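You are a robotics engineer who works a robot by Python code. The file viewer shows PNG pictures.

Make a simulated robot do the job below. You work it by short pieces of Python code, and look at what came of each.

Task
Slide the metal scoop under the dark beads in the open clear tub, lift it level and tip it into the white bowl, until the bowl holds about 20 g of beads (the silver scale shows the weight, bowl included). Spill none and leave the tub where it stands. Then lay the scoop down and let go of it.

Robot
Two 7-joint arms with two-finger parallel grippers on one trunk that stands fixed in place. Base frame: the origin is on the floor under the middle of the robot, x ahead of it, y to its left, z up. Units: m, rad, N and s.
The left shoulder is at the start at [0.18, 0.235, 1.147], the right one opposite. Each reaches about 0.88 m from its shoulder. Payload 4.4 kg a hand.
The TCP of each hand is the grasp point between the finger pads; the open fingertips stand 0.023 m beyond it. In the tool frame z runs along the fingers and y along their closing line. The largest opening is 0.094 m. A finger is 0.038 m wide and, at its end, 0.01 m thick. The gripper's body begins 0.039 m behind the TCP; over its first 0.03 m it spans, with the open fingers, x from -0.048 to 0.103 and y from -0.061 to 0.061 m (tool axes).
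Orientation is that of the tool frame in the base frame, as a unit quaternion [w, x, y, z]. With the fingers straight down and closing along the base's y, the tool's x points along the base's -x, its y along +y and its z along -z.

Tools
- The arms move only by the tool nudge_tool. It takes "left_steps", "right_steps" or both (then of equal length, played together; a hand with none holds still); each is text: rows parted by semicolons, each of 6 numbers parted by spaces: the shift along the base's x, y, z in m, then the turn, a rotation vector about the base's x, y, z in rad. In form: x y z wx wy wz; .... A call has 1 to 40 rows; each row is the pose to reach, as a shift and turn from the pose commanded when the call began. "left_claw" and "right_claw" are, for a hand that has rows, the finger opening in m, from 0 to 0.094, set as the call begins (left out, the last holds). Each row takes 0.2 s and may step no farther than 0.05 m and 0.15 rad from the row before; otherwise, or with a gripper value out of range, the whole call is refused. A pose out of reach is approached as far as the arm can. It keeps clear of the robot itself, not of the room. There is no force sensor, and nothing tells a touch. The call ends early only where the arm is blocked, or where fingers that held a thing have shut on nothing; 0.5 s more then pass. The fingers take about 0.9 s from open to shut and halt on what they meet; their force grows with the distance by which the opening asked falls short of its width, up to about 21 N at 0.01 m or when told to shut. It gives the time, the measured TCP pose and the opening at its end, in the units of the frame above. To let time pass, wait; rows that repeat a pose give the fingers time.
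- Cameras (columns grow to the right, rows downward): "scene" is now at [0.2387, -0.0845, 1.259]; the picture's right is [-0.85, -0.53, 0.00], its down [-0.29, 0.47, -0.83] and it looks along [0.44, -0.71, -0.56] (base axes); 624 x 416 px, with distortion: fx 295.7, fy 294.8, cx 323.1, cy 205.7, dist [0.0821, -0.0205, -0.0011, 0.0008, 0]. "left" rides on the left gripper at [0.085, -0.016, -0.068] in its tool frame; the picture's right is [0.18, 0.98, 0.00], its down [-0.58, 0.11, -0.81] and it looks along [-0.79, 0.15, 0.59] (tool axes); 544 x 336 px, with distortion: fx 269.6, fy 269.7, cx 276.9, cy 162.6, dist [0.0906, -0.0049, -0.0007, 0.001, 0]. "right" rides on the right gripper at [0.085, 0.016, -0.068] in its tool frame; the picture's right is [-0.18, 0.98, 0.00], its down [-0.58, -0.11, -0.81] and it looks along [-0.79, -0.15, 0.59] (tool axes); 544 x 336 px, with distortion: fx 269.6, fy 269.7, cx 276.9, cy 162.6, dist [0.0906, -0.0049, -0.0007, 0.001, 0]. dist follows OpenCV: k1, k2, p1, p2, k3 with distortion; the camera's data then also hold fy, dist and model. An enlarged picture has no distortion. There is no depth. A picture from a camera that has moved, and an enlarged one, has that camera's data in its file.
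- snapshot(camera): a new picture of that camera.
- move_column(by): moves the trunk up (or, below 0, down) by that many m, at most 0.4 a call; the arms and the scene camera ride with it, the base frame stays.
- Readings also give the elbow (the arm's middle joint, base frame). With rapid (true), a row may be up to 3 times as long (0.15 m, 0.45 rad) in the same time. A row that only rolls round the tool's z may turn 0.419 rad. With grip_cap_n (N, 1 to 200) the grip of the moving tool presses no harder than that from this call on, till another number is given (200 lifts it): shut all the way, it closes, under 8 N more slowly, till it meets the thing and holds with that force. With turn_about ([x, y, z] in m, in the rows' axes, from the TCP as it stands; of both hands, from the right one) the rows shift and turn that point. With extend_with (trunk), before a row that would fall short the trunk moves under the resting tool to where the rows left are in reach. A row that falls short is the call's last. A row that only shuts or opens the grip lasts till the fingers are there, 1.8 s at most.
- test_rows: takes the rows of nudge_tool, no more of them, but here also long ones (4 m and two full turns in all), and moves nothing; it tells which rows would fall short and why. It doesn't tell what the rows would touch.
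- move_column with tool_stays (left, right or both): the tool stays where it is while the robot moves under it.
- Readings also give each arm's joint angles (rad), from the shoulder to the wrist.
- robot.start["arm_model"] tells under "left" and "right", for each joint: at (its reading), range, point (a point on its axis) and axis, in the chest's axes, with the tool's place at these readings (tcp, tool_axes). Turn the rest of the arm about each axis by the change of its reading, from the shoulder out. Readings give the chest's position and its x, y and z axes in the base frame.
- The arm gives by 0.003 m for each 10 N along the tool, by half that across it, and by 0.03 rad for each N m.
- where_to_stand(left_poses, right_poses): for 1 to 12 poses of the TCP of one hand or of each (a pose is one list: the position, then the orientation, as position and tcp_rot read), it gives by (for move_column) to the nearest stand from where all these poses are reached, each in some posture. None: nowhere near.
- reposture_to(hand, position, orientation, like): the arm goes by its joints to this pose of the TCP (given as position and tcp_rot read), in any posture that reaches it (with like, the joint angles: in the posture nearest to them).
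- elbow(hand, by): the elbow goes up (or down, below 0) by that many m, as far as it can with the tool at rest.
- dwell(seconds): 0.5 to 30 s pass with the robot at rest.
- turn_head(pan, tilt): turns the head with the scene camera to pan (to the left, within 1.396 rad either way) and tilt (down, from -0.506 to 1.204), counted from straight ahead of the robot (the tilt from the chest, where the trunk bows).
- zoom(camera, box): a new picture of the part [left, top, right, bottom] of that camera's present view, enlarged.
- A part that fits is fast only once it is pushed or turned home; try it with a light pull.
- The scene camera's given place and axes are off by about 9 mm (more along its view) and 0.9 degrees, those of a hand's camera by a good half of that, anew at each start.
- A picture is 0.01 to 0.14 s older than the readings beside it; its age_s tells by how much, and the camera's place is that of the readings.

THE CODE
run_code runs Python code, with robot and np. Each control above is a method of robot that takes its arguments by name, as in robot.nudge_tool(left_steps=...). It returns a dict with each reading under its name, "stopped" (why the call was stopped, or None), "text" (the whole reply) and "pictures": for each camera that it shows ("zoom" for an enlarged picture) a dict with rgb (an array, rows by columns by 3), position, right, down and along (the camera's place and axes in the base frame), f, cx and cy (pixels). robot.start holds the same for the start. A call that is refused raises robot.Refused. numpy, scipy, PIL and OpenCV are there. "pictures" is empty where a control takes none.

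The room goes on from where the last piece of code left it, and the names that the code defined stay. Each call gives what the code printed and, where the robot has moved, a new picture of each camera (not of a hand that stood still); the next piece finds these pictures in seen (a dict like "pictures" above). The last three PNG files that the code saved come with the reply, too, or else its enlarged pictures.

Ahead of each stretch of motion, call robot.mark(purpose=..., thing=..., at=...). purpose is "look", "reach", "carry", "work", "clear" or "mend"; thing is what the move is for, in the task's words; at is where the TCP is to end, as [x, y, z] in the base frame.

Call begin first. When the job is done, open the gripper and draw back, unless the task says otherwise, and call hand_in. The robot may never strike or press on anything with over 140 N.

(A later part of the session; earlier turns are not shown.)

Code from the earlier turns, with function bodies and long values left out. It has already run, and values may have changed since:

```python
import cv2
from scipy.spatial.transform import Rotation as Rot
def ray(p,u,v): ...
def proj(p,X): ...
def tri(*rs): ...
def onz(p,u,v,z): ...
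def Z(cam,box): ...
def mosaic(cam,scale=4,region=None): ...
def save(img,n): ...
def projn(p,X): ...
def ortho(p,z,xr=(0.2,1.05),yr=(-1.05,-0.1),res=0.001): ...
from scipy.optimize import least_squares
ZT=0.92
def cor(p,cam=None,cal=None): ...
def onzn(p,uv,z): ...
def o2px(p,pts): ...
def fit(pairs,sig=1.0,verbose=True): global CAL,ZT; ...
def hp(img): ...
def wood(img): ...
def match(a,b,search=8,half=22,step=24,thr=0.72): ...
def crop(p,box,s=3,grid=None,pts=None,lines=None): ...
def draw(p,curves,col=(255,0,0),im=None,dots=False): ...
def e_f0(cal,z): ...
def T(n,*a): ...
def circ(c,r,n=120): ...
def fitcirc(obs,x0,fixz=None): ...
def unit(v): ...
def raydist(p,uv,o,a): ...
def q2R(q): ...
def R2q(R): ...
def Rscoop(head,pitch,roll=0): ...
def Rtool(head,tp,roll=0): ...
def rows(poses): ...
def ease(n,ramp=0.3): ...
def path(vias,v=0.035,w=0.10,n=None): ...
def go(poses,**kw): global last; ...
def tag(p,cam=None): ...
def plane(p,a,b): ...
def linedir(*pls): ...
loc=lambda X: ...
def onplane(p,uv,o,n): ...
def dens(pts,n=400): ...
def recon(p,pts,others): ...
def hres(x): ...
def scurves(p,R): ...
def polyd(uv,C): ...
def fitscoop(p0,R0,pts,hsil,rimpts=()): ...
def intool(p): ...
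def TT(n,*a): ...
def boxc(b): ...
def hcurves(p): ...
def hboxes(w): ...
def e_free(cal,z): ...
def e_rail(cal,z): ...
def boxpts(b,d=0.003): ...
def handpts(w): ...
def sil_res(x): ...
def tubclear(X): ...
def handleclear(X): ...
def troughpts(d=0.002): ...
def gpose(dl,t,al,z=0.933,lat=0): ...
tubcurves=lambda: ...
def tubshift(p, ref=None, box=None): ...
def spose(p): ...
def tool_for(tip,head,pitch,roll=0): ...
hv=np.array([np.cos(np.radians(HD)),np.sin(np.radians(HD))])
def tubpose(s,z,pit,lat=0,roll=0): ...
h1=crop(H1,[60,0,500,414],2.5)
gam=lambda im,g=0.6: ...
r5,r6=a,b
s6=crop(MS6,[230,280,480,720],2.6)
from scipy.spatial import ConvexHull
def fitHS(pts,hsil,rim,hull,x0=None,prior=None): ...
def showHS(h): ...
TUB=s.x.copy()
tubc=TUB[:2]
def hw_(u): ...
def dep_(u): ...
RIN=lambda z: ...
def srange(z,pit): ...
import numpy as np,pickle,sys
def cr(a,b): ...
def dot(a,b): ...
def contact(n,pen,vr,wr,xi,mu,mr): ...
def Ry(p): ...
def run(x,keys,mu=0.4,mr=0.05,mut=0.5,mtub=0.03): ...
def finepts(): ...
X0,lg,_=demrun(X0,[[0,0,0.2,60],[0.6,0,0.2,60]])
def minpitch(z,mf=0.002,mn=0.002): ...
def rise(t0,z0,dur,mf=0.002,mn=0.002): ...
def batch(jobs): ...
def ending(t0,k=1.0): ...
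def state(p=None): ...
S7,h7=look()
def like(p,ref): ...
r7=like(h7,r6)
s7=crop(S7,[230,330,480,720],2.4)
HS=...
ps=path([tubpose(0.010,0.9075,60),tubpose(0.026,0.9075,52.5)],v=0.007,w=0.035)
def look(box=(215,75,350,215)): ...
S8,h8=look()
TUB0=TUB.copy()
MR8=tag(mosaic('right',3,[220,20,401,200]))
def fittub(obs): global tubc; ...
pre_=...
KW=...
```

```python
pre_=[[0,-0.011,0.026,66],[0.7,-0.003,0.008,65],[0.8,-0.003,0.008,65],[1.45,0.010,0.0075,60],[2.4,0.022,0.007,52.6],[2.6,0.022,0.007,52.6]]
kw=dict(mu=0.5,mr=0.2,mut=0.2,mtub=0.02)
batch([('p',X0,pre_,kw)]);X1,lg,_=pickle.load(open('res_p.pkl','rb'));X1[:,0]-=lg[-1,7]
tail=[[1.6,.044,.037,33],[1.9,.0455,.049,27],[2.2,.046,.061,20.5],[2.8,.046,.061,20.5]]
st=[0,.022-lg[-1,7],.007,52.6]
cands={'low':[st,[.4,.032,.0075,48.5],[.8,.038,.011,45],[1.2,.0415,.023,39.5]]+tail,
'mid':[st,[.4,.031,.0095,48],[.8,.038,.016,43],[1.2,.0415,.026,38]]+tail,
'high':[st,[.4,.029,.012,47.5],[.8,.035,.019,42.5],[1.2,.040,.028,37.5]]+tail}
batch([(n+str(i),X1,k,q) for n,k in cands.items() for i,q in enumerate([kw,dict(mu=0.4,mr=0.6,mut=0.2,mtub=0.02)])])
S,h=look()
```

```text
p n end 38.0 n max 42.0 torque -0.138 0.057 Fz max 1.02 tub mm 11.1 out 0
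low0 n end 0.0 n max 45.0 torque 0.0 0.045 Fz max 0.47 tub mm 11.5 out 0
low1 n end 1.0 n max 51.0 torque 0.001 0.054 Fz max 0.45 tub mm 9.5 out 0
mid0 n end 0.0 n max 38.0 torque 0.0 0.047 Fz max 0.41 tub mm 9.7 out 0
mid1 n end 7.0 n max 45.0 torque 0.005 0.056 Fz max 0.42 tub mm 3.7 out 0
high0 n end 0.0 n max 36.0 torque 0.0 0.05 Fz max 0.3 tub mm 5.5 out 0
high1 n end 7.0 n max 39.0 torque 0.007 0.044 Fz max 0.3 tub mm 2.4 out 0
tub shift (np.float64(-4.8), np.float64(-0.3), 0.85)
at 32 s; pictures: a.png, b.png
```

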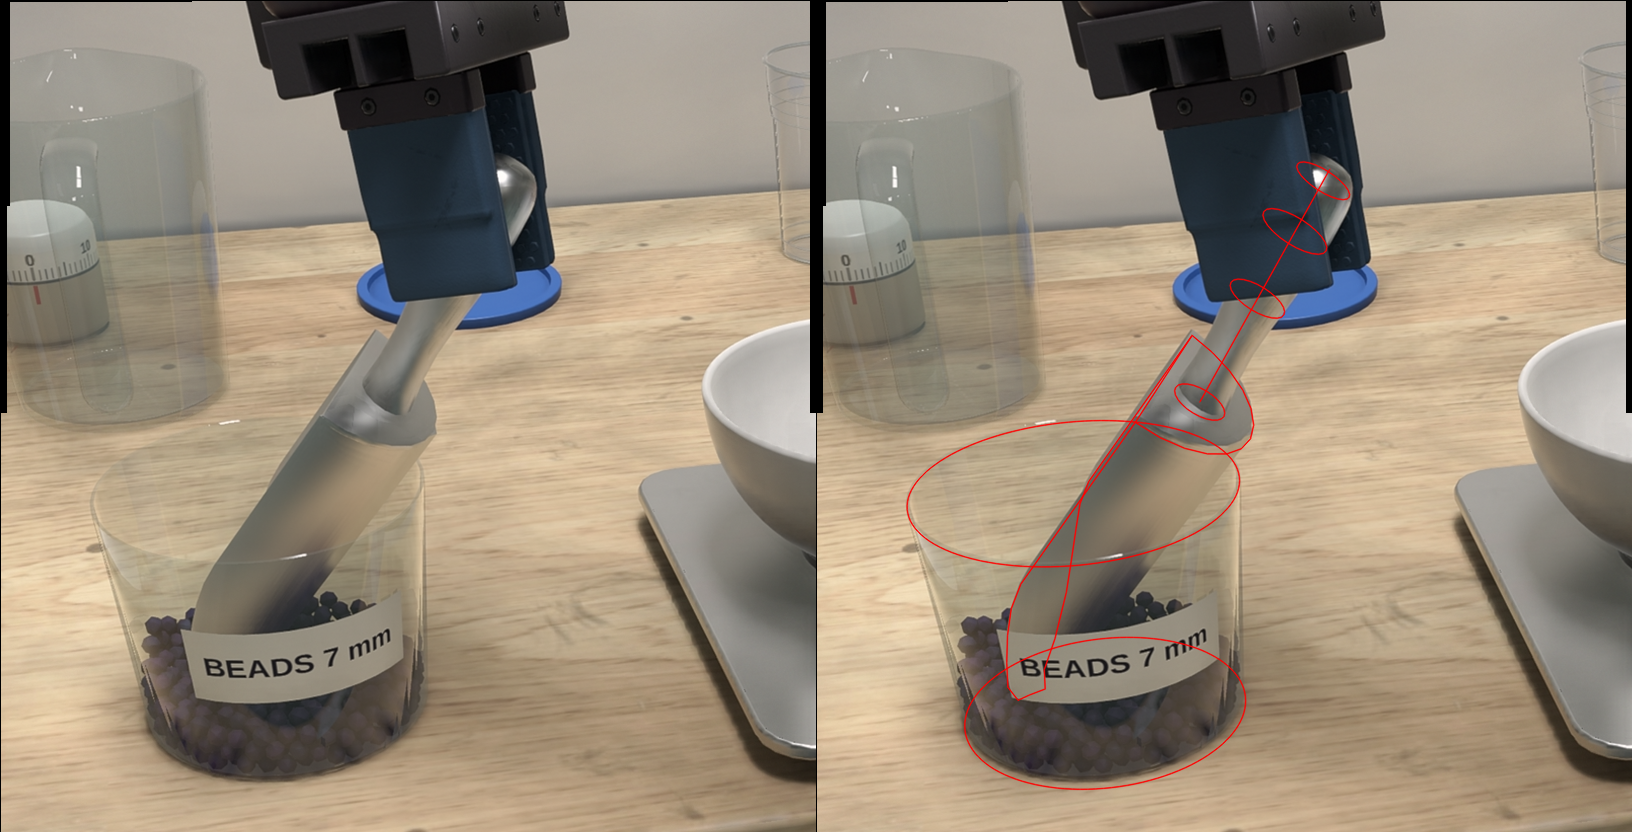

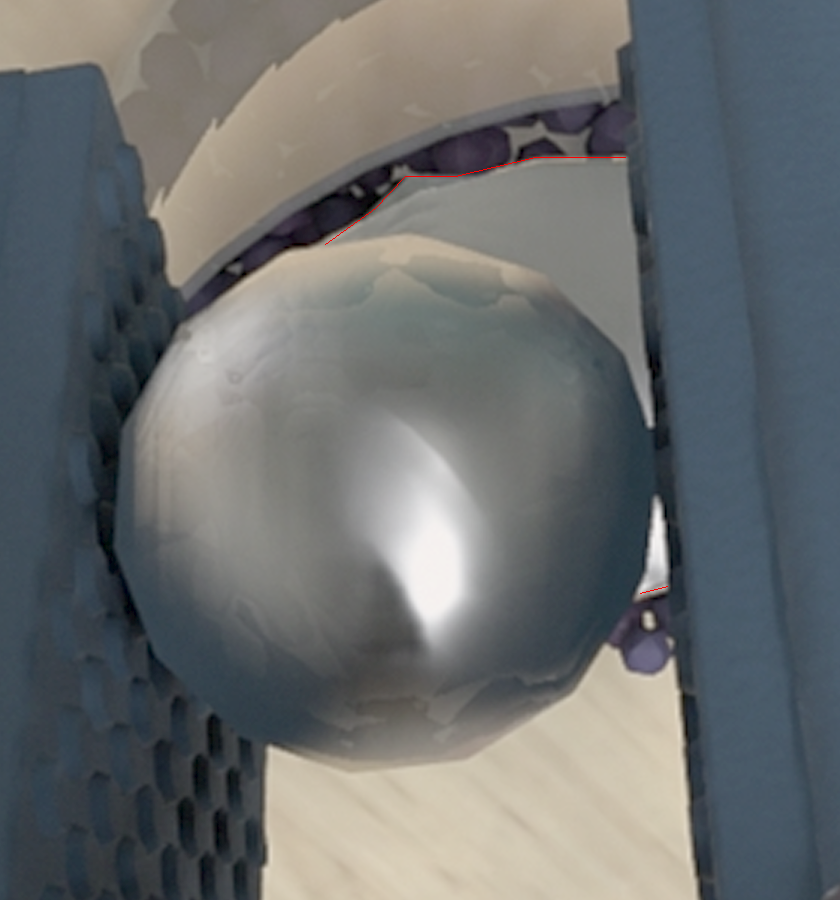

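```python
TUB[:2]+=0.0005*hv;tubc=TUB[:2]
ps=path([tubpose(0.030,0.909,48.3),tubpose(0.0375,0.9135,43.5)],v=0.007,w=0.035)
for p,R in ps: state(dict(tcp=p,R=R))
robot.mark(purpose='work',thing='dark beads in the clear tub',at=list(ps[-1][0]))
r=go(ps);state()
S9,h9=look()
MR9=tag(mosaic('right',3,[220,20,401,200]));save(draw(MR9,tubcurves()),'c.png')
```

```text
{'s': 0.0232, 'lat': -0.0008, 'z': 0.9076, 'pitch': 51.7126, 'yaw': 0.0, 'roll': -0.0, 'low': 0.9071, 'far': 0.0087, 'near': 0.0063}
{'s': 0.0269, 'lat': -0.0003, 'z': 0.9081, 'pitch': 49.9154, 'yaw': 0.0, 'roll': -0.0, 'low': 0.9075, 'far': 0.0078, 'near': 0.0063}
{'s': 0.0306, 'lat': 0.0001, 'z': 0.9092, 'pitch': 47.9971, 'yaw': -0.0, 'roll': -0.0, 'low': 0.9085, 'far': 0.0065, 'near': 0.006}
{'s': 0.0338, 'lat': 0.0002, 'z': 0.9107, 'pitch': 46.0789, 'yaw': 0.0, 'roll': -0.0, 'low': 0.9099, 'far': 0.0049, 'near': 0.0052}
{'s': 0.0364, 'lat': 0.0001, 'z': 0.9126, 'pitch': 44.283, 'yaw': -0.0, 'roll': 0.0, 'low': 0.9117, 'far': 0.0038, 'near': 0.0048}
{'s': 0.0375, 'lat': -0.0, 'z': 0.9135, 'pitch': 43.5, 'yaw': 0.0, 'roll': -0.0, 'low': 0.9126, 'far': 0.0033, 'near': 0.0048}
t 33.6 stopped None pos [0.5693, -0.5132, 1.0717] err [-0.0004  0.0019 -0.    ] [ 0.0019 -0.0029 -0.0019] w 0.0222 q [-0.194, 1.974, 0.545, 1.649, 2.072, -1.515, -0.059] elbow [0.242, -0.5851, 1.2594]
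{'s': 0.0385, 'lat': 0.0017, 'z': 0.9139, 'pitch': 43.2998, 'yaw': -0.0586, 'roll': 0.0962, 'low': 0.913, 'far': 0.0014, 'near': 0.0055}
tub shift (np.float64(-11.1), np.float64(-0.6), 0.83)
at 35 s; pictures: scene, right, a.png, b.png, c.png
```

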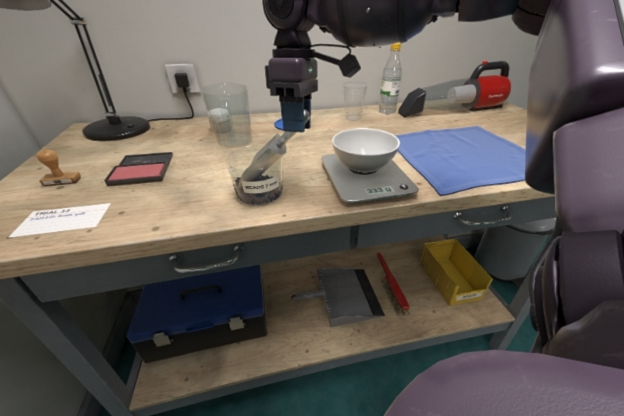

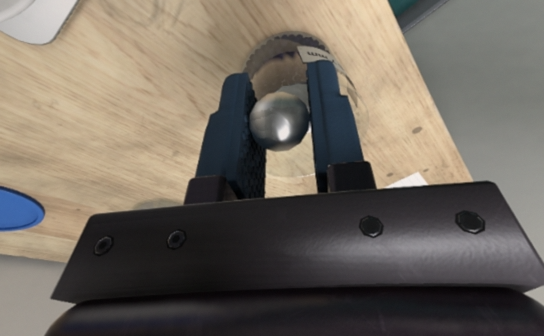

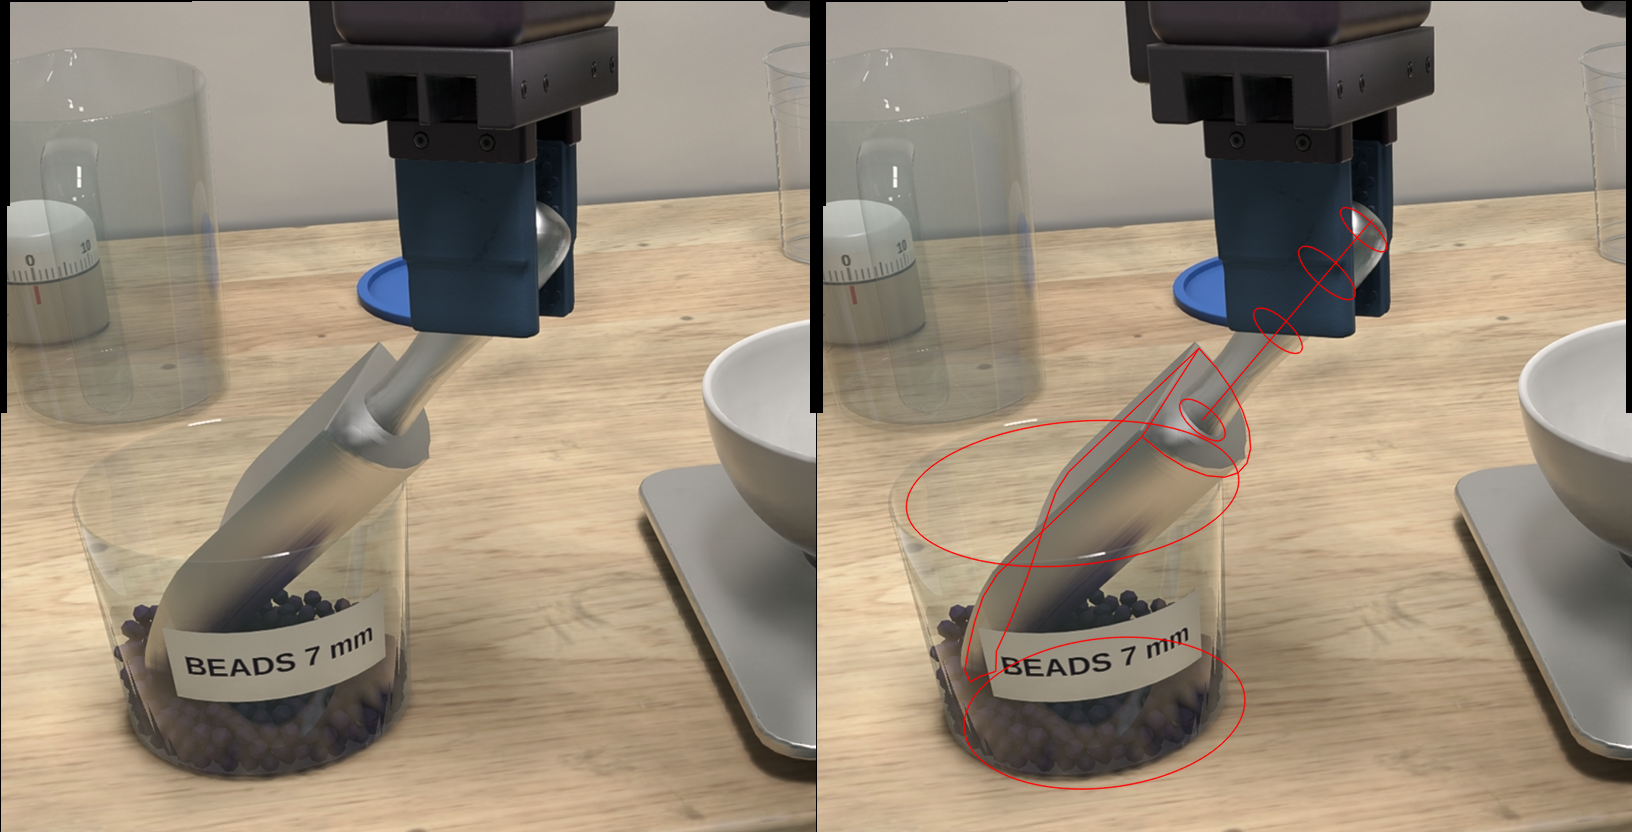

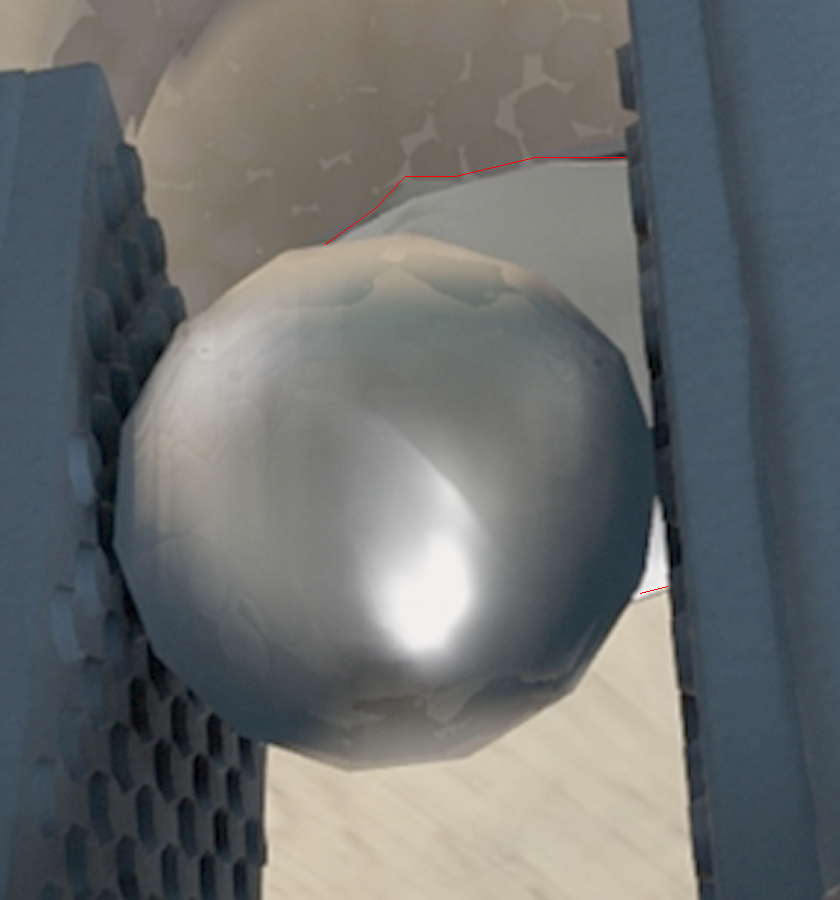

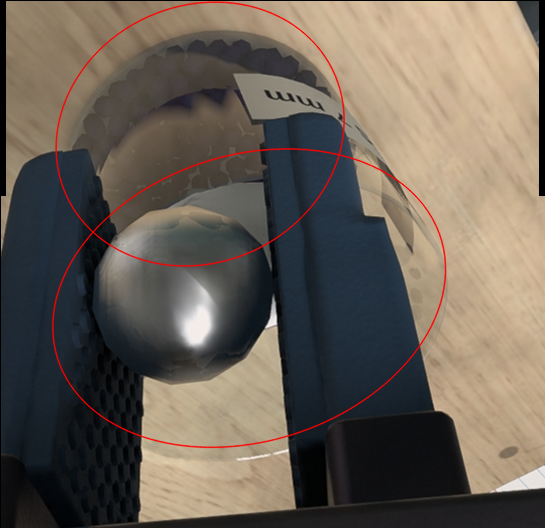

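```python
fittub([(S9,[(74,497),(205,423),(302,555)]),(MR9,[(265,458),(445,305),(150,447),(250,180)])])
HSobs=dict(pts=[(s6,'BL',(258,160)),(r6,'keel',(405,176)),(r6,'hend',(385,502)),(s7,'BL',(220,388)),(s7,'BR',(324,212)),(S8,'BL',(320,417)),(S8,'BR',(374,330)),(S9,'BL',(325,432)),(S9,'BR',(379,342))],
hsil=[(h1,[(560,645),(540,795),(765,585),(678,835)])],rim=[(r6,[(655,594)])],
hull=[(s6,[(100,650),(82,840),(125,1035),(170,1075),(230,1080),(335,870),(490,440)]),(s7,[(85,735),(70,820),(400,550),(290,815)]),(S8,[(205,580),(195,620),(320,590),(380,505)]),(S9,[(172,582),(153,625),(145,657),(275,593),(350,528),(250,465),(310,408)])])
HS=fitHS(**HSobs);showHS(HS);state()
k9=crop(S9,[60,400,440,790],2.5);save(np.hstack([gam(k9['rgb'],0.8)]),'a.png')
for z in (0.915,0.92,0.927,0.935,0.943,0.951,0.96,0.968,0.975,0.98): print(z,minpitch(z,0.001,0.001),minpitch(z,0.003,0.001))
```

```text
tub moved 0.011876762780676772 0.0011303589319596043 [-1.5  0.8  1.9  2.2 -0.3 -0.6 -0.5]
[ 0.1 -0.2 -0.4  0.7 -0.2  0.6  0.7  0.3  0.2  0.1 -0.1  1.2  0.1  0.7  0.3  1.   0.7  0.9 -0.8 -1.1  0.8  0.4  0.5 -0.5 -0.6 -0.1  0.4  2.6  1.5  0.7  0.4
 -0.4 -0.5  0.6  0.  -1.1  0.7 -0.8  0.1  0.9  1.2 -1.6 -1.4  0.5  0.7 -0.8]
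sd [0.0003 0.0004 0.0002 0.0038 0.0024 0.0053]
as at grasp: euler [-49.2144   1.3323 -13.4203] tool yaw -49.71482330322259 TCP in scoop [-0.0656 -0.0012  0.002 ]
{'s': 0.0322, 'lat': 0.0004, 'z': 0.9149, 'pitch': 42.9333, 'yaw': -0.2627, 'roll': -0.6688, 'low': 0.9139, 'far': 0.0067, 'near': -0.0013}
0.915 (np.float64(40.5), np.float64(0.042183610730523756)) (np.float64(41.0), np.float64(0.04001466063753481))
0.92 (np.float64(38.25), np.float64(0.04324245026412069)) (np.float64(39.0), np.float64(0.040997410188778886))
0.927 (np.float64(35.0), np.float64(0.04467942275062471)) (np.float64(35.5), np.float64(0.04253264543256746))
0.935 (np.float64(31.0), np.float64(0.046275741583144084)) (np.float64(31.75), np.float64(0.04408011594768562))
0.943 (np.float64(27.25), np.float64(0.04749723971298509)) (np.float64(27.75), np.float64(0.04545252680865675))
0.951 (np.float64(23.25), np.float64(0.0482603069157557)) (np.float64(23.75), np.float64(0.046218125733841924))
0.96 (np.float64(18.5), np.float64(0.0491209796033423)) (np.float64(19.0), np.float64(0.04707862075873454))
0.968 (np.float64(14.25), np.float64(0.04986603163181472)) (np.float64(14.5), np.float64(0.04784609581224928))
0.975 (np.float64(10.5), np.float64(0.050519245528332916)) (np.float64(10.75), np.float64(0.04849972015858914))
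0.98 (np.float64(7.75), np.float64(0.05097709258960279)) (np.float64(7.75), np.float64(0.04897709258960279))
at 35 s; pictures: a.png
```

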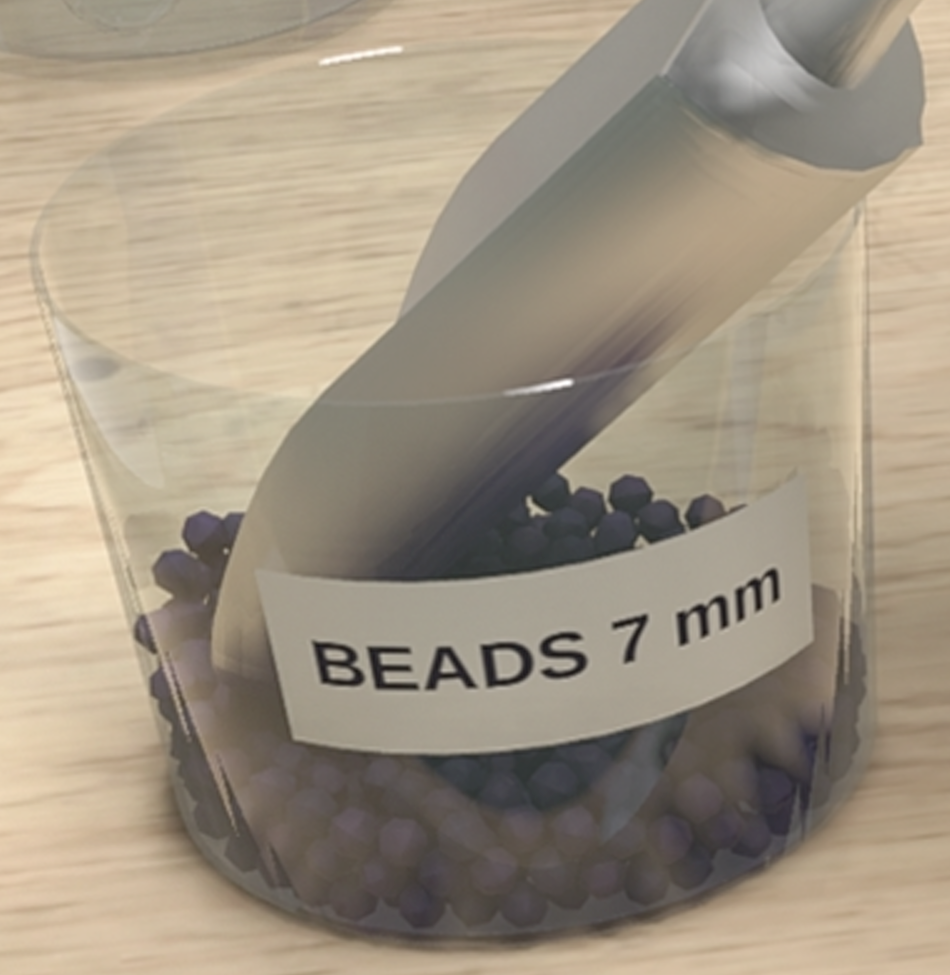

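```python
def pfor(s,z,mn):
    for p in np.arange(3,75,0.1):
        if srange(z,p)[0]+mn<=s: return p
keys=[(0.038,0.9175),(0.0425,0.9235),(0.0455,0.935)]
keys=[(s,z,pfor(s,z,-0.0005)) for s,z in keys];print(keys)
ps=path([tubpose(*k,lat=-0.0008) for k in keys],v=0.007,w=0.04)
for p,R in ps: state(dict(tcp=p,R=R))
robot.mark(purpose='work',thing='dark beads in the clear tub',at=list(ps[-1][0]))
r=go(ps);state()
S10,h10=look()
MR10=tag(mosaic('right',3,[220,10,401,200]));save(draw(MR10,tubcurves()),'c.png')
```

```text
[(0.038, 0.9175, np.float64(40.20000000000003)), (0.0425, 0.9235, np.float64(36.50000000000003)), (0.0455, 0.935, np.float64(31.000000000000025))]
{'s': 0.0331, 'lat': -0.0011, 'z': 0.9151, 'pitch': 42.3685, 'yaw': -0.1335, 'roll': -0.4882, 'low': 0.9141, 'far': 0.0059, 'near': -0.0018}
{'s': 0.0374, 'lat': -0.0008, 'z': 0.9172, 'pitch': 40.4617, 'yaw': -0.0167, 'roll': -0.0274, 'low': 0.9161, 'far': 0.0038, 'near': -0.0006}
{'s': 0.0409, 'lat': -0.0008, 'z': 0.9204, 'pitch': 38.2465, 'yaw': 0.0274, 'roll': 0.0358, 'low': 0.9192, 'far': 0.002, 'near': -0.0007}
{'s': 0.043, 'lat': -0.0008, 'z': 0.9244, 'pitch': 35.9978, 'yaw': -0.0, 'roll': -0.0, 'low': 0.9231, 'far': 0.0012, 'near': -0.0004}
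{'s': 0.0446, 'lat': -0.0008, 'z': 0.9289, 'pitch': 33.762, 'yaw': -0.0, 'roll': -0.0, 'low': 0.9275, 'far': 0.0008, 'near': -0.0004}
{'s': 0.0453, 'lat': -0.0008, 'z': 0.9332, 'pitch': 31.7953, 'yaw': -0.0, 'roll': -0.0, 'low': 0.9317, 'far': 0.0008, 'near': 0.0001}
{'s': 0.0455, 'lat': -0.0008, 'z': 0.935, 'pitch': 31.0, 'yaw': 0.0, 'roll': 0.0, 'low': 0.9335, 'far': 0.0009, 'near': 0.0004}
t 36.8 stopped None pos [0.5543, -0.5221, 1.0628] err [-0.0011  0.0002 -0.0001] [-0.0022  0.0006  0.0024] w 0.0222 q [-0.14, 1.738, 0.639, 1.749, 1.946, -1.484, -0.051] elbow [0.1975, -0.6094, 1.1908]
{'s': 0.0444, 'lat': 0.0, 'z': 0.9346, 'pitch': 31.0857, 'yaw': 0.0678, 'roll': -0.1584, 'low': 0.9331, 'far': 0.0022, 'near': -0.0015}
tub shift (np.float64(-6.6), np.float64(-0.6), 0.51)
at 38 s; pictures: scene, right, a.png, b.png, c.png
```

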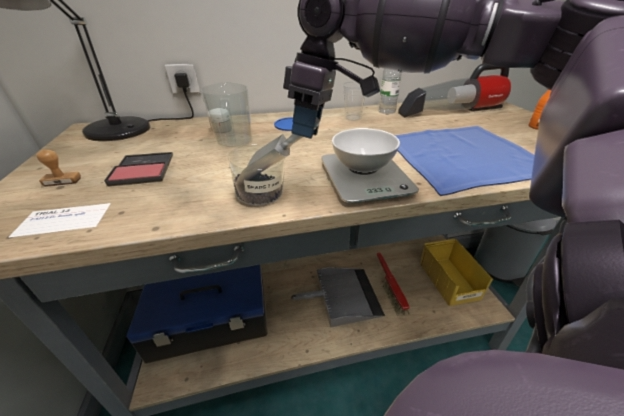

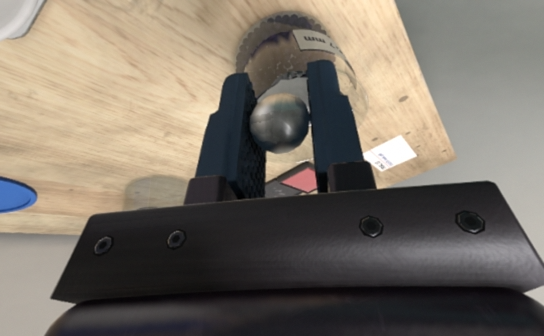

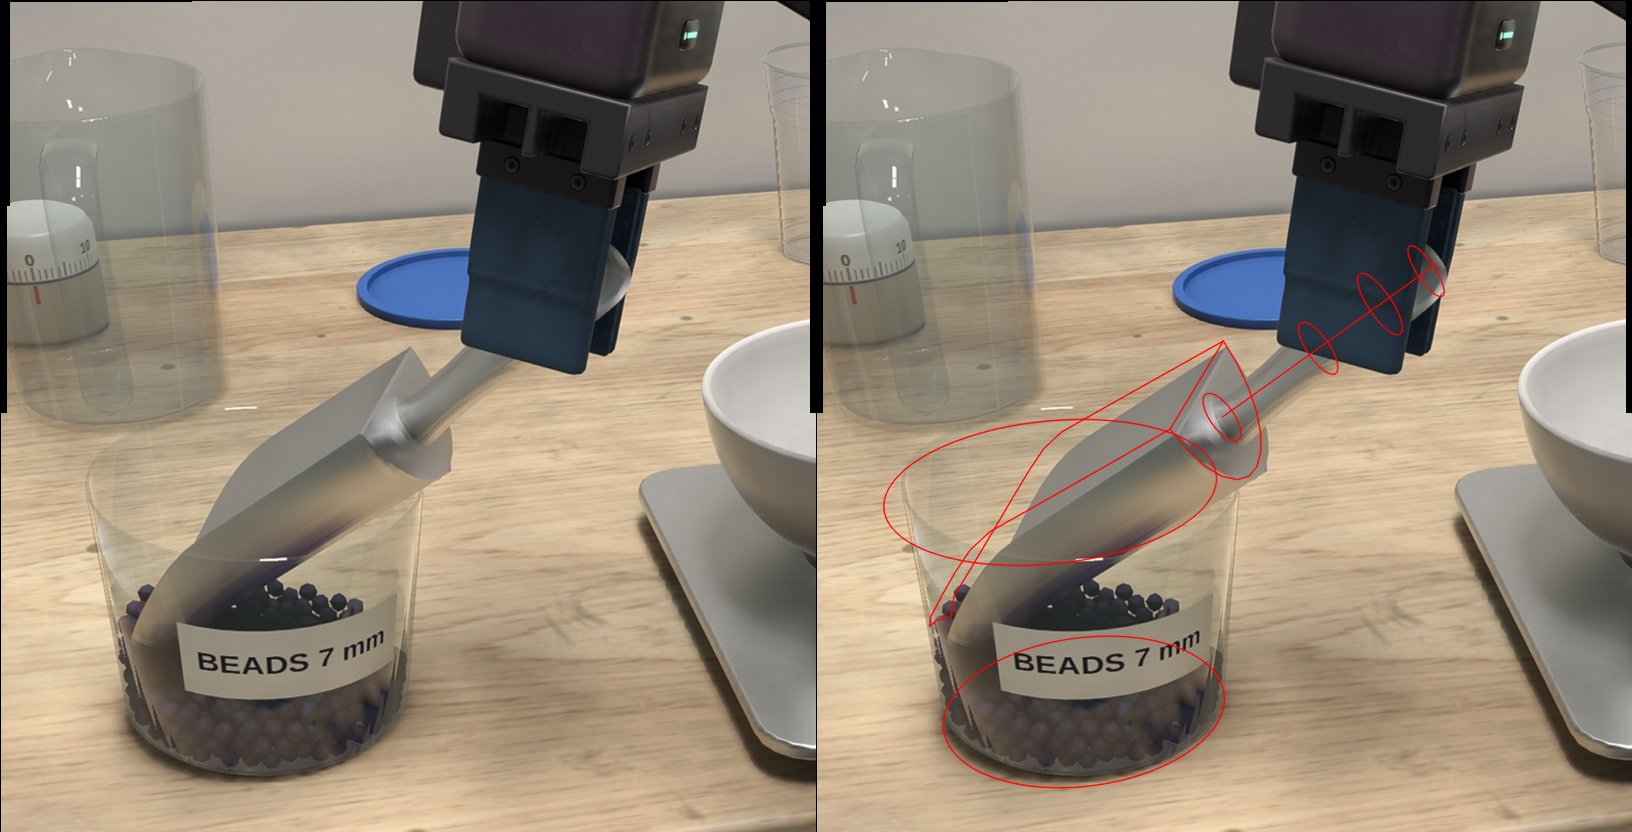

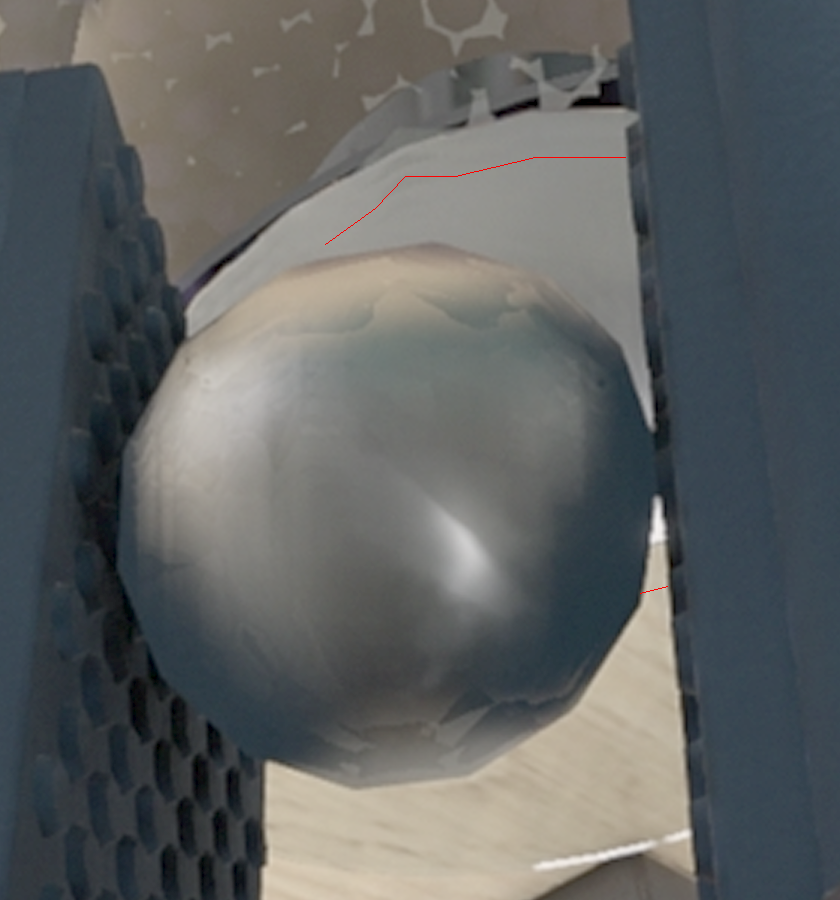

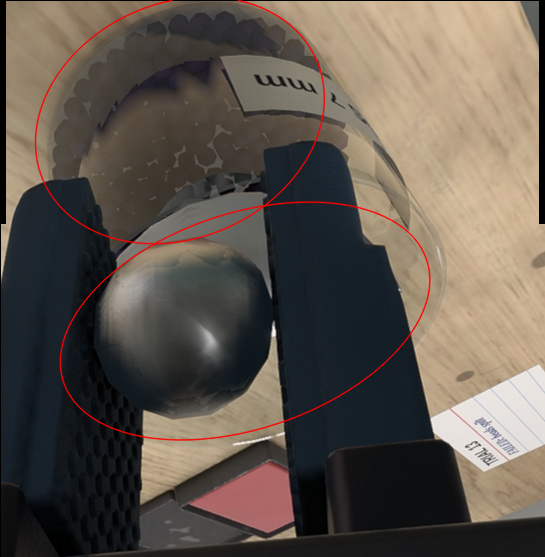

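```python
HS1=list(HS)
HS=fitHS([(S10,'BL',(361,434)),(S10,'BR',(410,346)),(h10,'hend',(386,515))],[],[(h10,[(660,544)])],
 [(S10,[(330,398),(262,442),(235,470),(160,590),(138,630),(280,580),(350,535),(451,469)])])
showHS(HS1);showHS(HS);state()
def tubtilt(obs,base_obs):
    def curves(x):
        R=Rot.from_rotvec([x[2],x[3],0]);b=R.apply(circ([0,0,0],TUB[2],200));t=R.apply(circ([0,0,TUB[4]-ZT],TUB[3],200));o=np.array([x[0],x[1],ZT-b[:,2].min()])
        return t+o,b+o
    def res(x):
        t,b=curves(x);r=[]
        for C,ob in ((t,obs),(b,base_obs)):
            for p,uvs in ob:
                c=cor(p);U=projn(c,C);k=((C.mean(0)-c['position'])@c['along'])/c['f']
                Hh=ConvexHull(U).equations
                r+=[(Hh@np.r_[uv,1]).max()*k for uv in uvs]
        return np.array(r)
    s=least_squares(res,[*tubc,0.02,-0.05],x_scale=[.01,.01,.1,.1]);d=s.x[:2]-TUB0[:2]
    print('base shift',d@hv,d@[-hv[1],hv[0]],'tilt fwd',np.degrees(s.x[2:]@[-hv[1],hv[0]]),'tilt right',np.degrees(s.x[2:]@hv),np.round(s.fun*1e3,1));return s.x,curves(s.x)
xt,cv_=tubtilt([(S10,[(86,478),(241,408),(273,560),(422,495)]),(MR10,[(258,439),(447,280)]),(h10,[(185,287),(290,190)])],[(MR10,[(50,150),(85,55),(190,3)])])
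k=crop(S10,[60,330,480,790],2.0);save(np.hstack([gam(k['rgb'],0.8),draw(k,scurves(*spose(k))+list(cv_))]),'a.png')
```

```text
[ 0.1  0.8  0.4 -0.1 -0.2  0.9  0.  -0.  -0.1 -0.1 -0.8  0.   0.  -0.5 -0.5  0.1]
sd [0.0005 0.0009 0.0004 0.0087 0.0038 0.0087]
as at grasp: euler [-49.2144   1.3323 -13.4203] tool yaw -49.71482330322259 TCP in scoop [-0.0656 -0.0012  0.002 ]
as at grasp: euler [-49.6613   4.4227 -14.2616] tool yaw -49.71482330322259 TCP in scoop [-0.0649 -0.002   0.0009]
{'s': 0.0372, 'lat': 0.0013, 'z': 0.9278, 'pitch': 34.1961, 'yaw': 0.3426, 'roll': -0.9884, 'low': 0.9264, 'far': 0.0057, 'near': -0.0081}
base shift 0.013204482872901855 0.004799526018653636 tilt fwd -6.072500743186577 tilt right 0.1795952625716936 [-1.3  0.1 -0.2  0.9 -1.5 -0.2 -1.4 -0.1 -0.6  0.3 -1.3]
at 38 s; pictures: a.png
```

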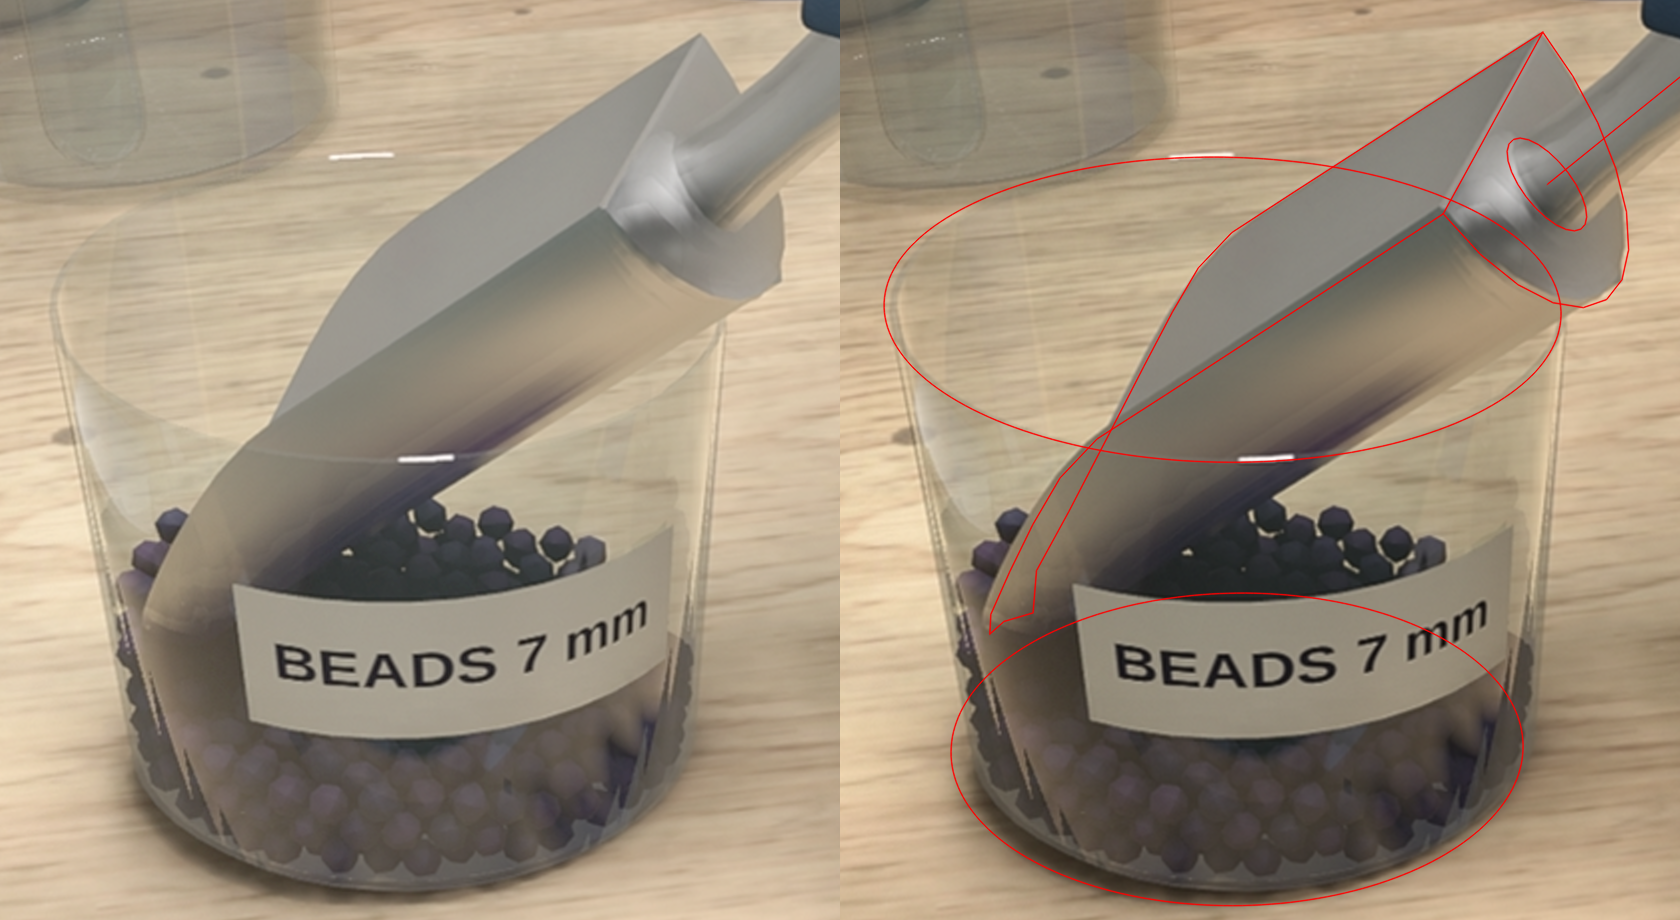

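```python
lv=np.array([-hv[1],hv[0]])
TUB[:2]=TUB0[:2]+0.0128*hv+0.0033*lv;tubc=TUB[:2];state()
keys=[(0.039,0.931,0.001),(0.0425,0.939,0.003),(0.044,0.950,0.005),(0.045,0.964,0.007)]
keys=[(s,z,pfor(s,z,m)) for s,z,m in keys];print(keys)
ps=path([tubpose(*k) for k in keys],v=0.006,w=0.045)
for p,R in ps: state(dict(tcp=p,R=R))
robot.mark(purpose='work',thing='dark beads in the clear tub',at=list(ps[-1][0]))
r=go(ps);state()
S11,h11=look()
MR11=tag(mosaic('right',3,[220,0,401,200]));save(draw(MR11,tubcurves()),'c.png')
```

```text
{'s': 0.0363, 'lat': -0.0008, 'z': 0.9278, 'pitch': 34.1961, 'yaw': 0.3426, 'roll': -0.9884, 'low': 0.9264, 'far': 0.0063, 'near': -0.009}
[(0.039, 0.931, np.float64(34.90000000000003)), (0.0425, 0.939, np.float64(30.800000000000026)), (0.044, 0.95, np.float64(25.50000000000002)), (0.045, 0.964, np.float64(18.200000000000014))]
{'s': 0.0378, 'lat': -0.001, 'z': 0.9288, 'pitch': 34.5087, 'yaw': 0.2016, 'roll': -0.5322, 'low': 0.9275, 'far': 0.0052, 'near': -0.0047}
{'s': 0.0389, 'lat': -0.0001, 'z': 0.9309, 'pitch': 34.9038, 'yaw': -0.0028, 'roll': -0.034, 'low': 0.9295, 'far': 0.0052, 'near': 0.0009}
{'s': 0.0405, 'lat': 0.0001, 'z': 0.9339, 'pitch': 33.3693, 'yaw': 0.0222, 'roll': 0.0333, 'low': 0.9325, 'far': 0.0046, 'near': 0.0018}
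{'s': 0.0427, 'lat': 0.0, 'z': 0.9398, 'pitch': 30.3872, 'yaw': 0.0, 'roll': -0.0, 'low': 0.9383, 'far': 0.004, 'near': 0.0031}
{'s': 0.0435, 'lat': -0.0, 'z': 0.945, 'pitch': 27.9038, 'yaw': -0.0, 'roll': 0.0, 'low': 0.9433, 'far': 0.0041, 'near': 0.0037}
{'s': 0.044, 'lat': 0.0, 'z': 0.9502, 'pitch': 25.4203, 'yaw': 0.0, 'roll': -0.0, 'low': 0.9484, 'far': 0.0045, 'near': 0.005}
{'s': 0.0445, 'lat': 0.0, 'z': 0.9551, 'pitch': 22.9368, 'yaw': 0.0, 'roll': -0.0, 'low': 0.9532, 'far': 0.0048, 'near': 0.0058}
{'s': 0.0448, 'lat': 0.0, 'z': 0.9596, 'pitch': 20.5662, 'yaw': 0.0, 'roll': -0.0, 'low': 0.9576, 'far': 0.0049, 'near': 0.0067}
{'s': 0.045, 'lat': 0.0, 'z': 0.9628, 'pitch': 18.8323, 'yaw': 0.0, 'roll': -0.0, 'low': 0.9608, 'far': 0.0051, 'near': 0.0079}
{'s': 0.045, 'lat': -0.0, 'z': 0.964, 'pitch': 18.2, 'yaw': 0.0, 'roll': 0.0, 'low': 0.9619, 'far': 0.0052, 'near': 0.0076}
t 40.4 stopped None pos [0.5321, -0.5298, 1.0537] err [-0.0009  0.0006  0.0001] [ 0.0021  0.0042 -0.0052] w 0.0222 q [-0.138, 1.466, 0.775, 1.866, 1.854, -1.41, -0.084] elbow [0.1452, -0.6221, 1.1094]
{'s': 0.0442, 'lat': 0.0003, 'z': 0.9636, 'pitch': 18.3708, 'yaw': -0.2192, 'roll': 0.2936, 'low': 0.9615, 'far': 0.0057, 'near': 0.0069}
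tub shift (np.float64(-10.2), np.float64(0.6), 0.6)
at 41 s; pictures: scene, right, a.png, b.png, c.png
```

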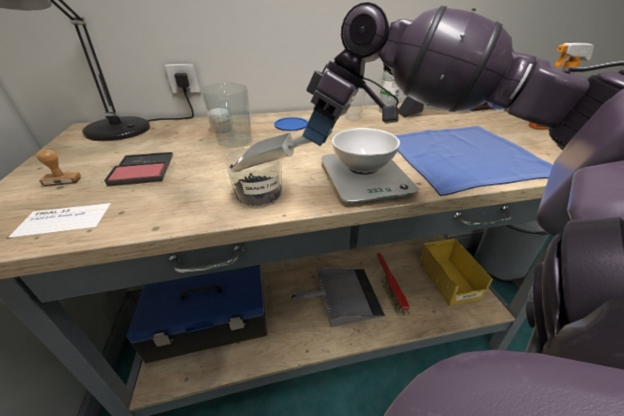

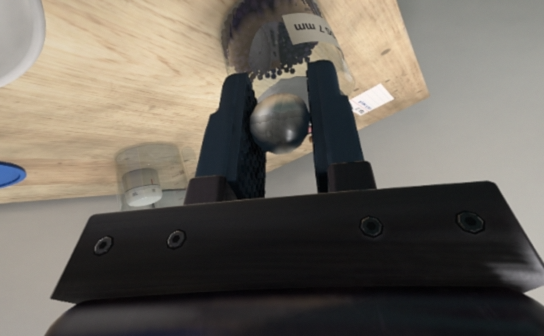

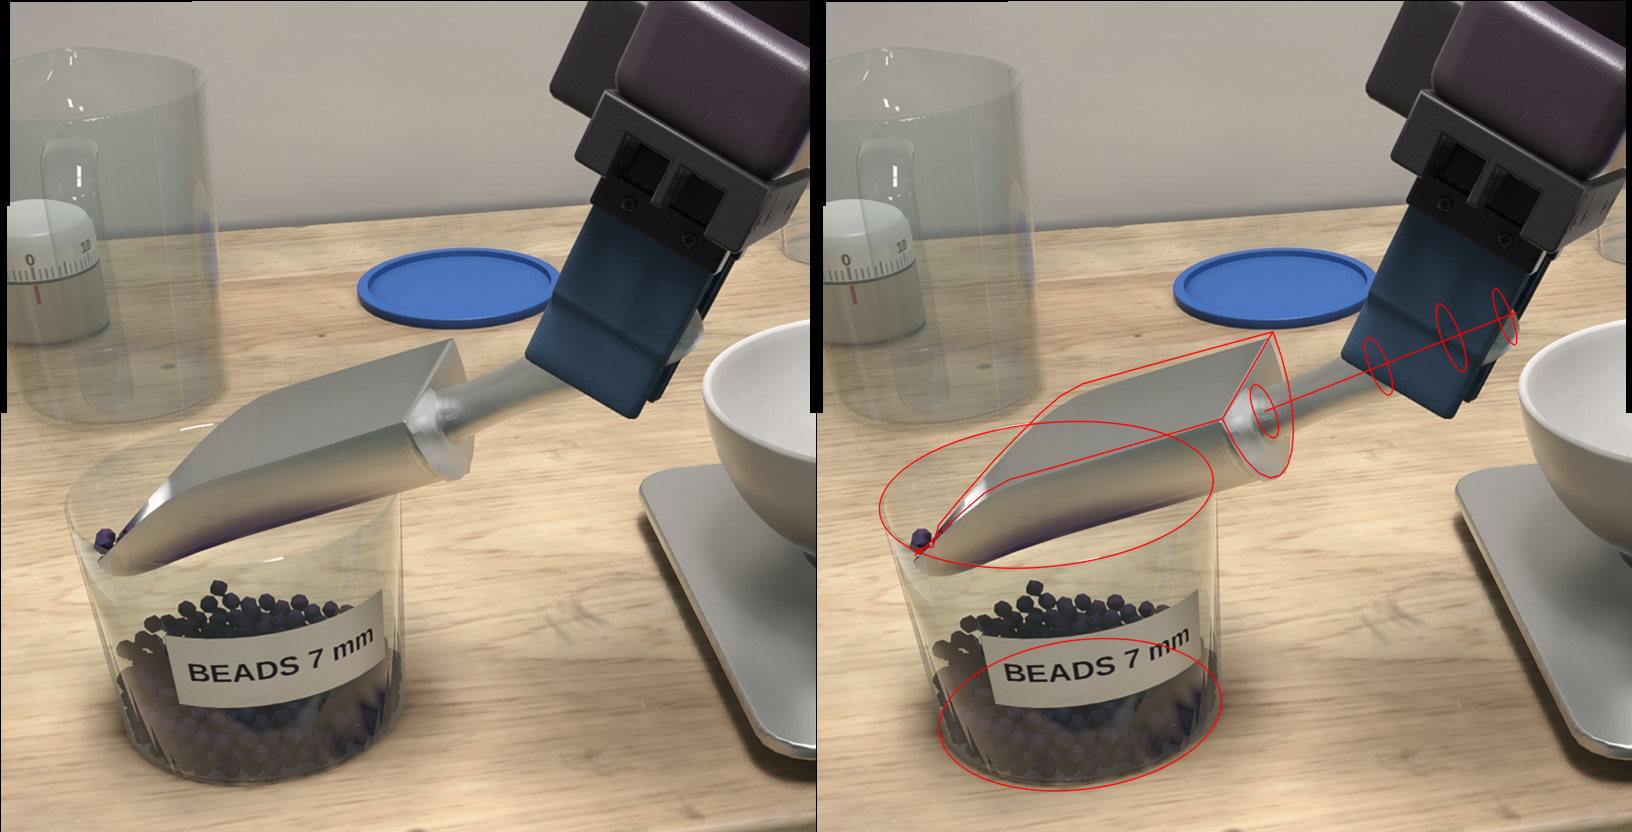

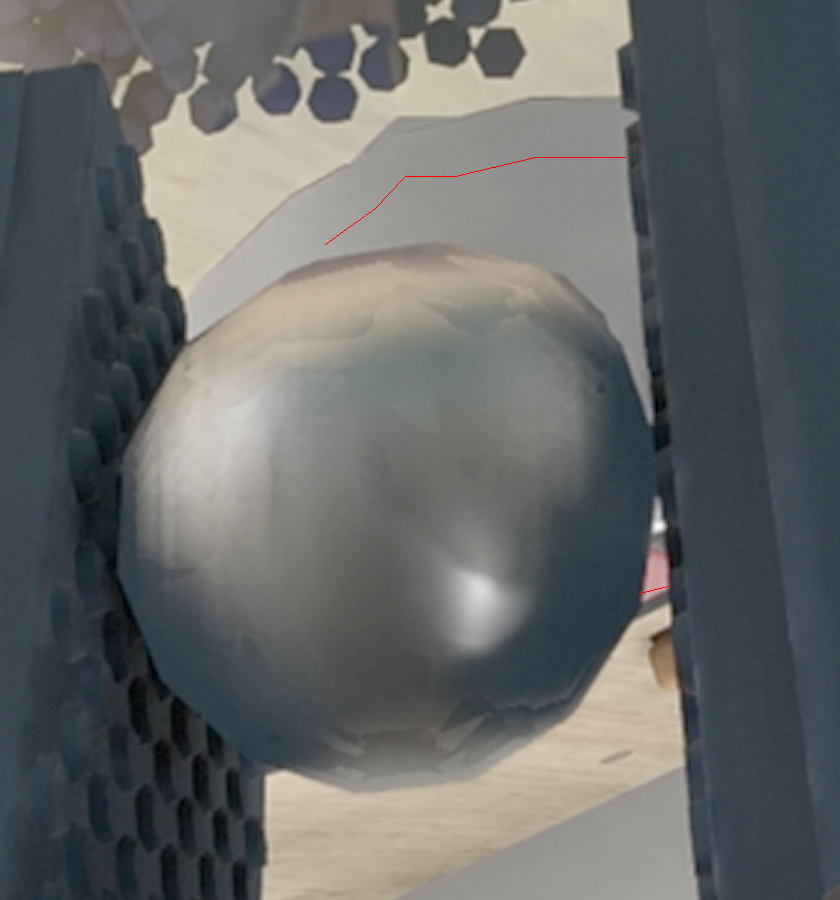

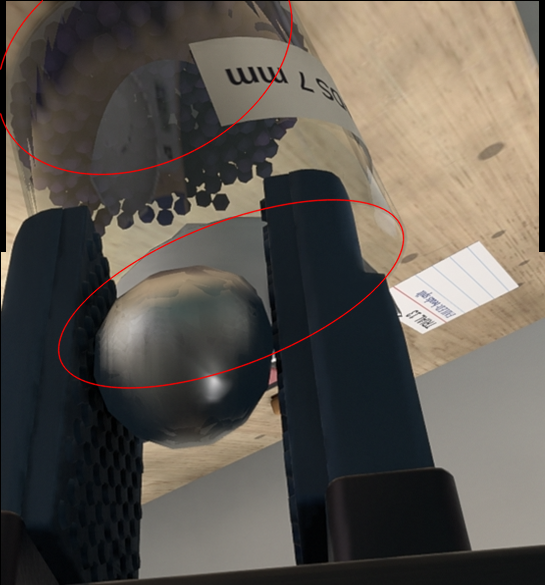

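```python
HS2=list(HS)
HS=fitHS([(S11,'BL',(405,421)),(S11,'BR',(452,338)),(h11,'hend',(386,517)),(h11,'keel',(398,117))],[],[(h11,[(660,535)])],
 [(S11,[(360,366),(270,393),(215,425),(99,560),(130,575),(250,535),(350,507),(470,473)])])
showHS(HS);
xt,cv_=tubtilt([(S11,[(66,505),(197,426),(298,560)])],[(S11,[(125,745),(180,777),(260,786),(340,772),(395,740)])])
state()
K=tag(Z('scene',[212,140,316,210]),'scene')
k=crop(K,[60,20,470,400],2.6);save(gam(k['rgb'],0.8),'a.png')
MR11=tag(mosaic('right',4,[200,0,380,120]));save(gam(MR11['rgb']),'b.png')
```

```text
[-0.2 -0.1 -0.  -0.1 -0.1  0.7  0.2 -0.5  0.  -0.5 -0.7  0.7 -0.4  1.5 -1.6 -1.4  0.3 -0.2]
sd [0.0003 0.0005 0.0004 0.007  0.0031 0.0073]
as at grasp: euler [-48.5612   5.293  -13.2252] tool yaw -49.71482330322259 TCP in scoop [-0.0661 -0.0015  0.001 ]
base shift 0.012067339026158086 0.004885450533710556 tilt fwd -1.5348245715576678 tilt right 0.16212079730423373 [ 1.  -0.5  0.8  0.9 -1.3 -1.4 -0.   1.6]
{'s': 0.0444, 'lat': 0.0048, 'z': 0.9614, 'pitch': 18.9388, 'yaw': 1.0599, 'roll': 1.2326, 'low': 0.9593, 'far': 0.0034, 'near': 0.0034}
at 41 s; pictures: a.png, b.png
```

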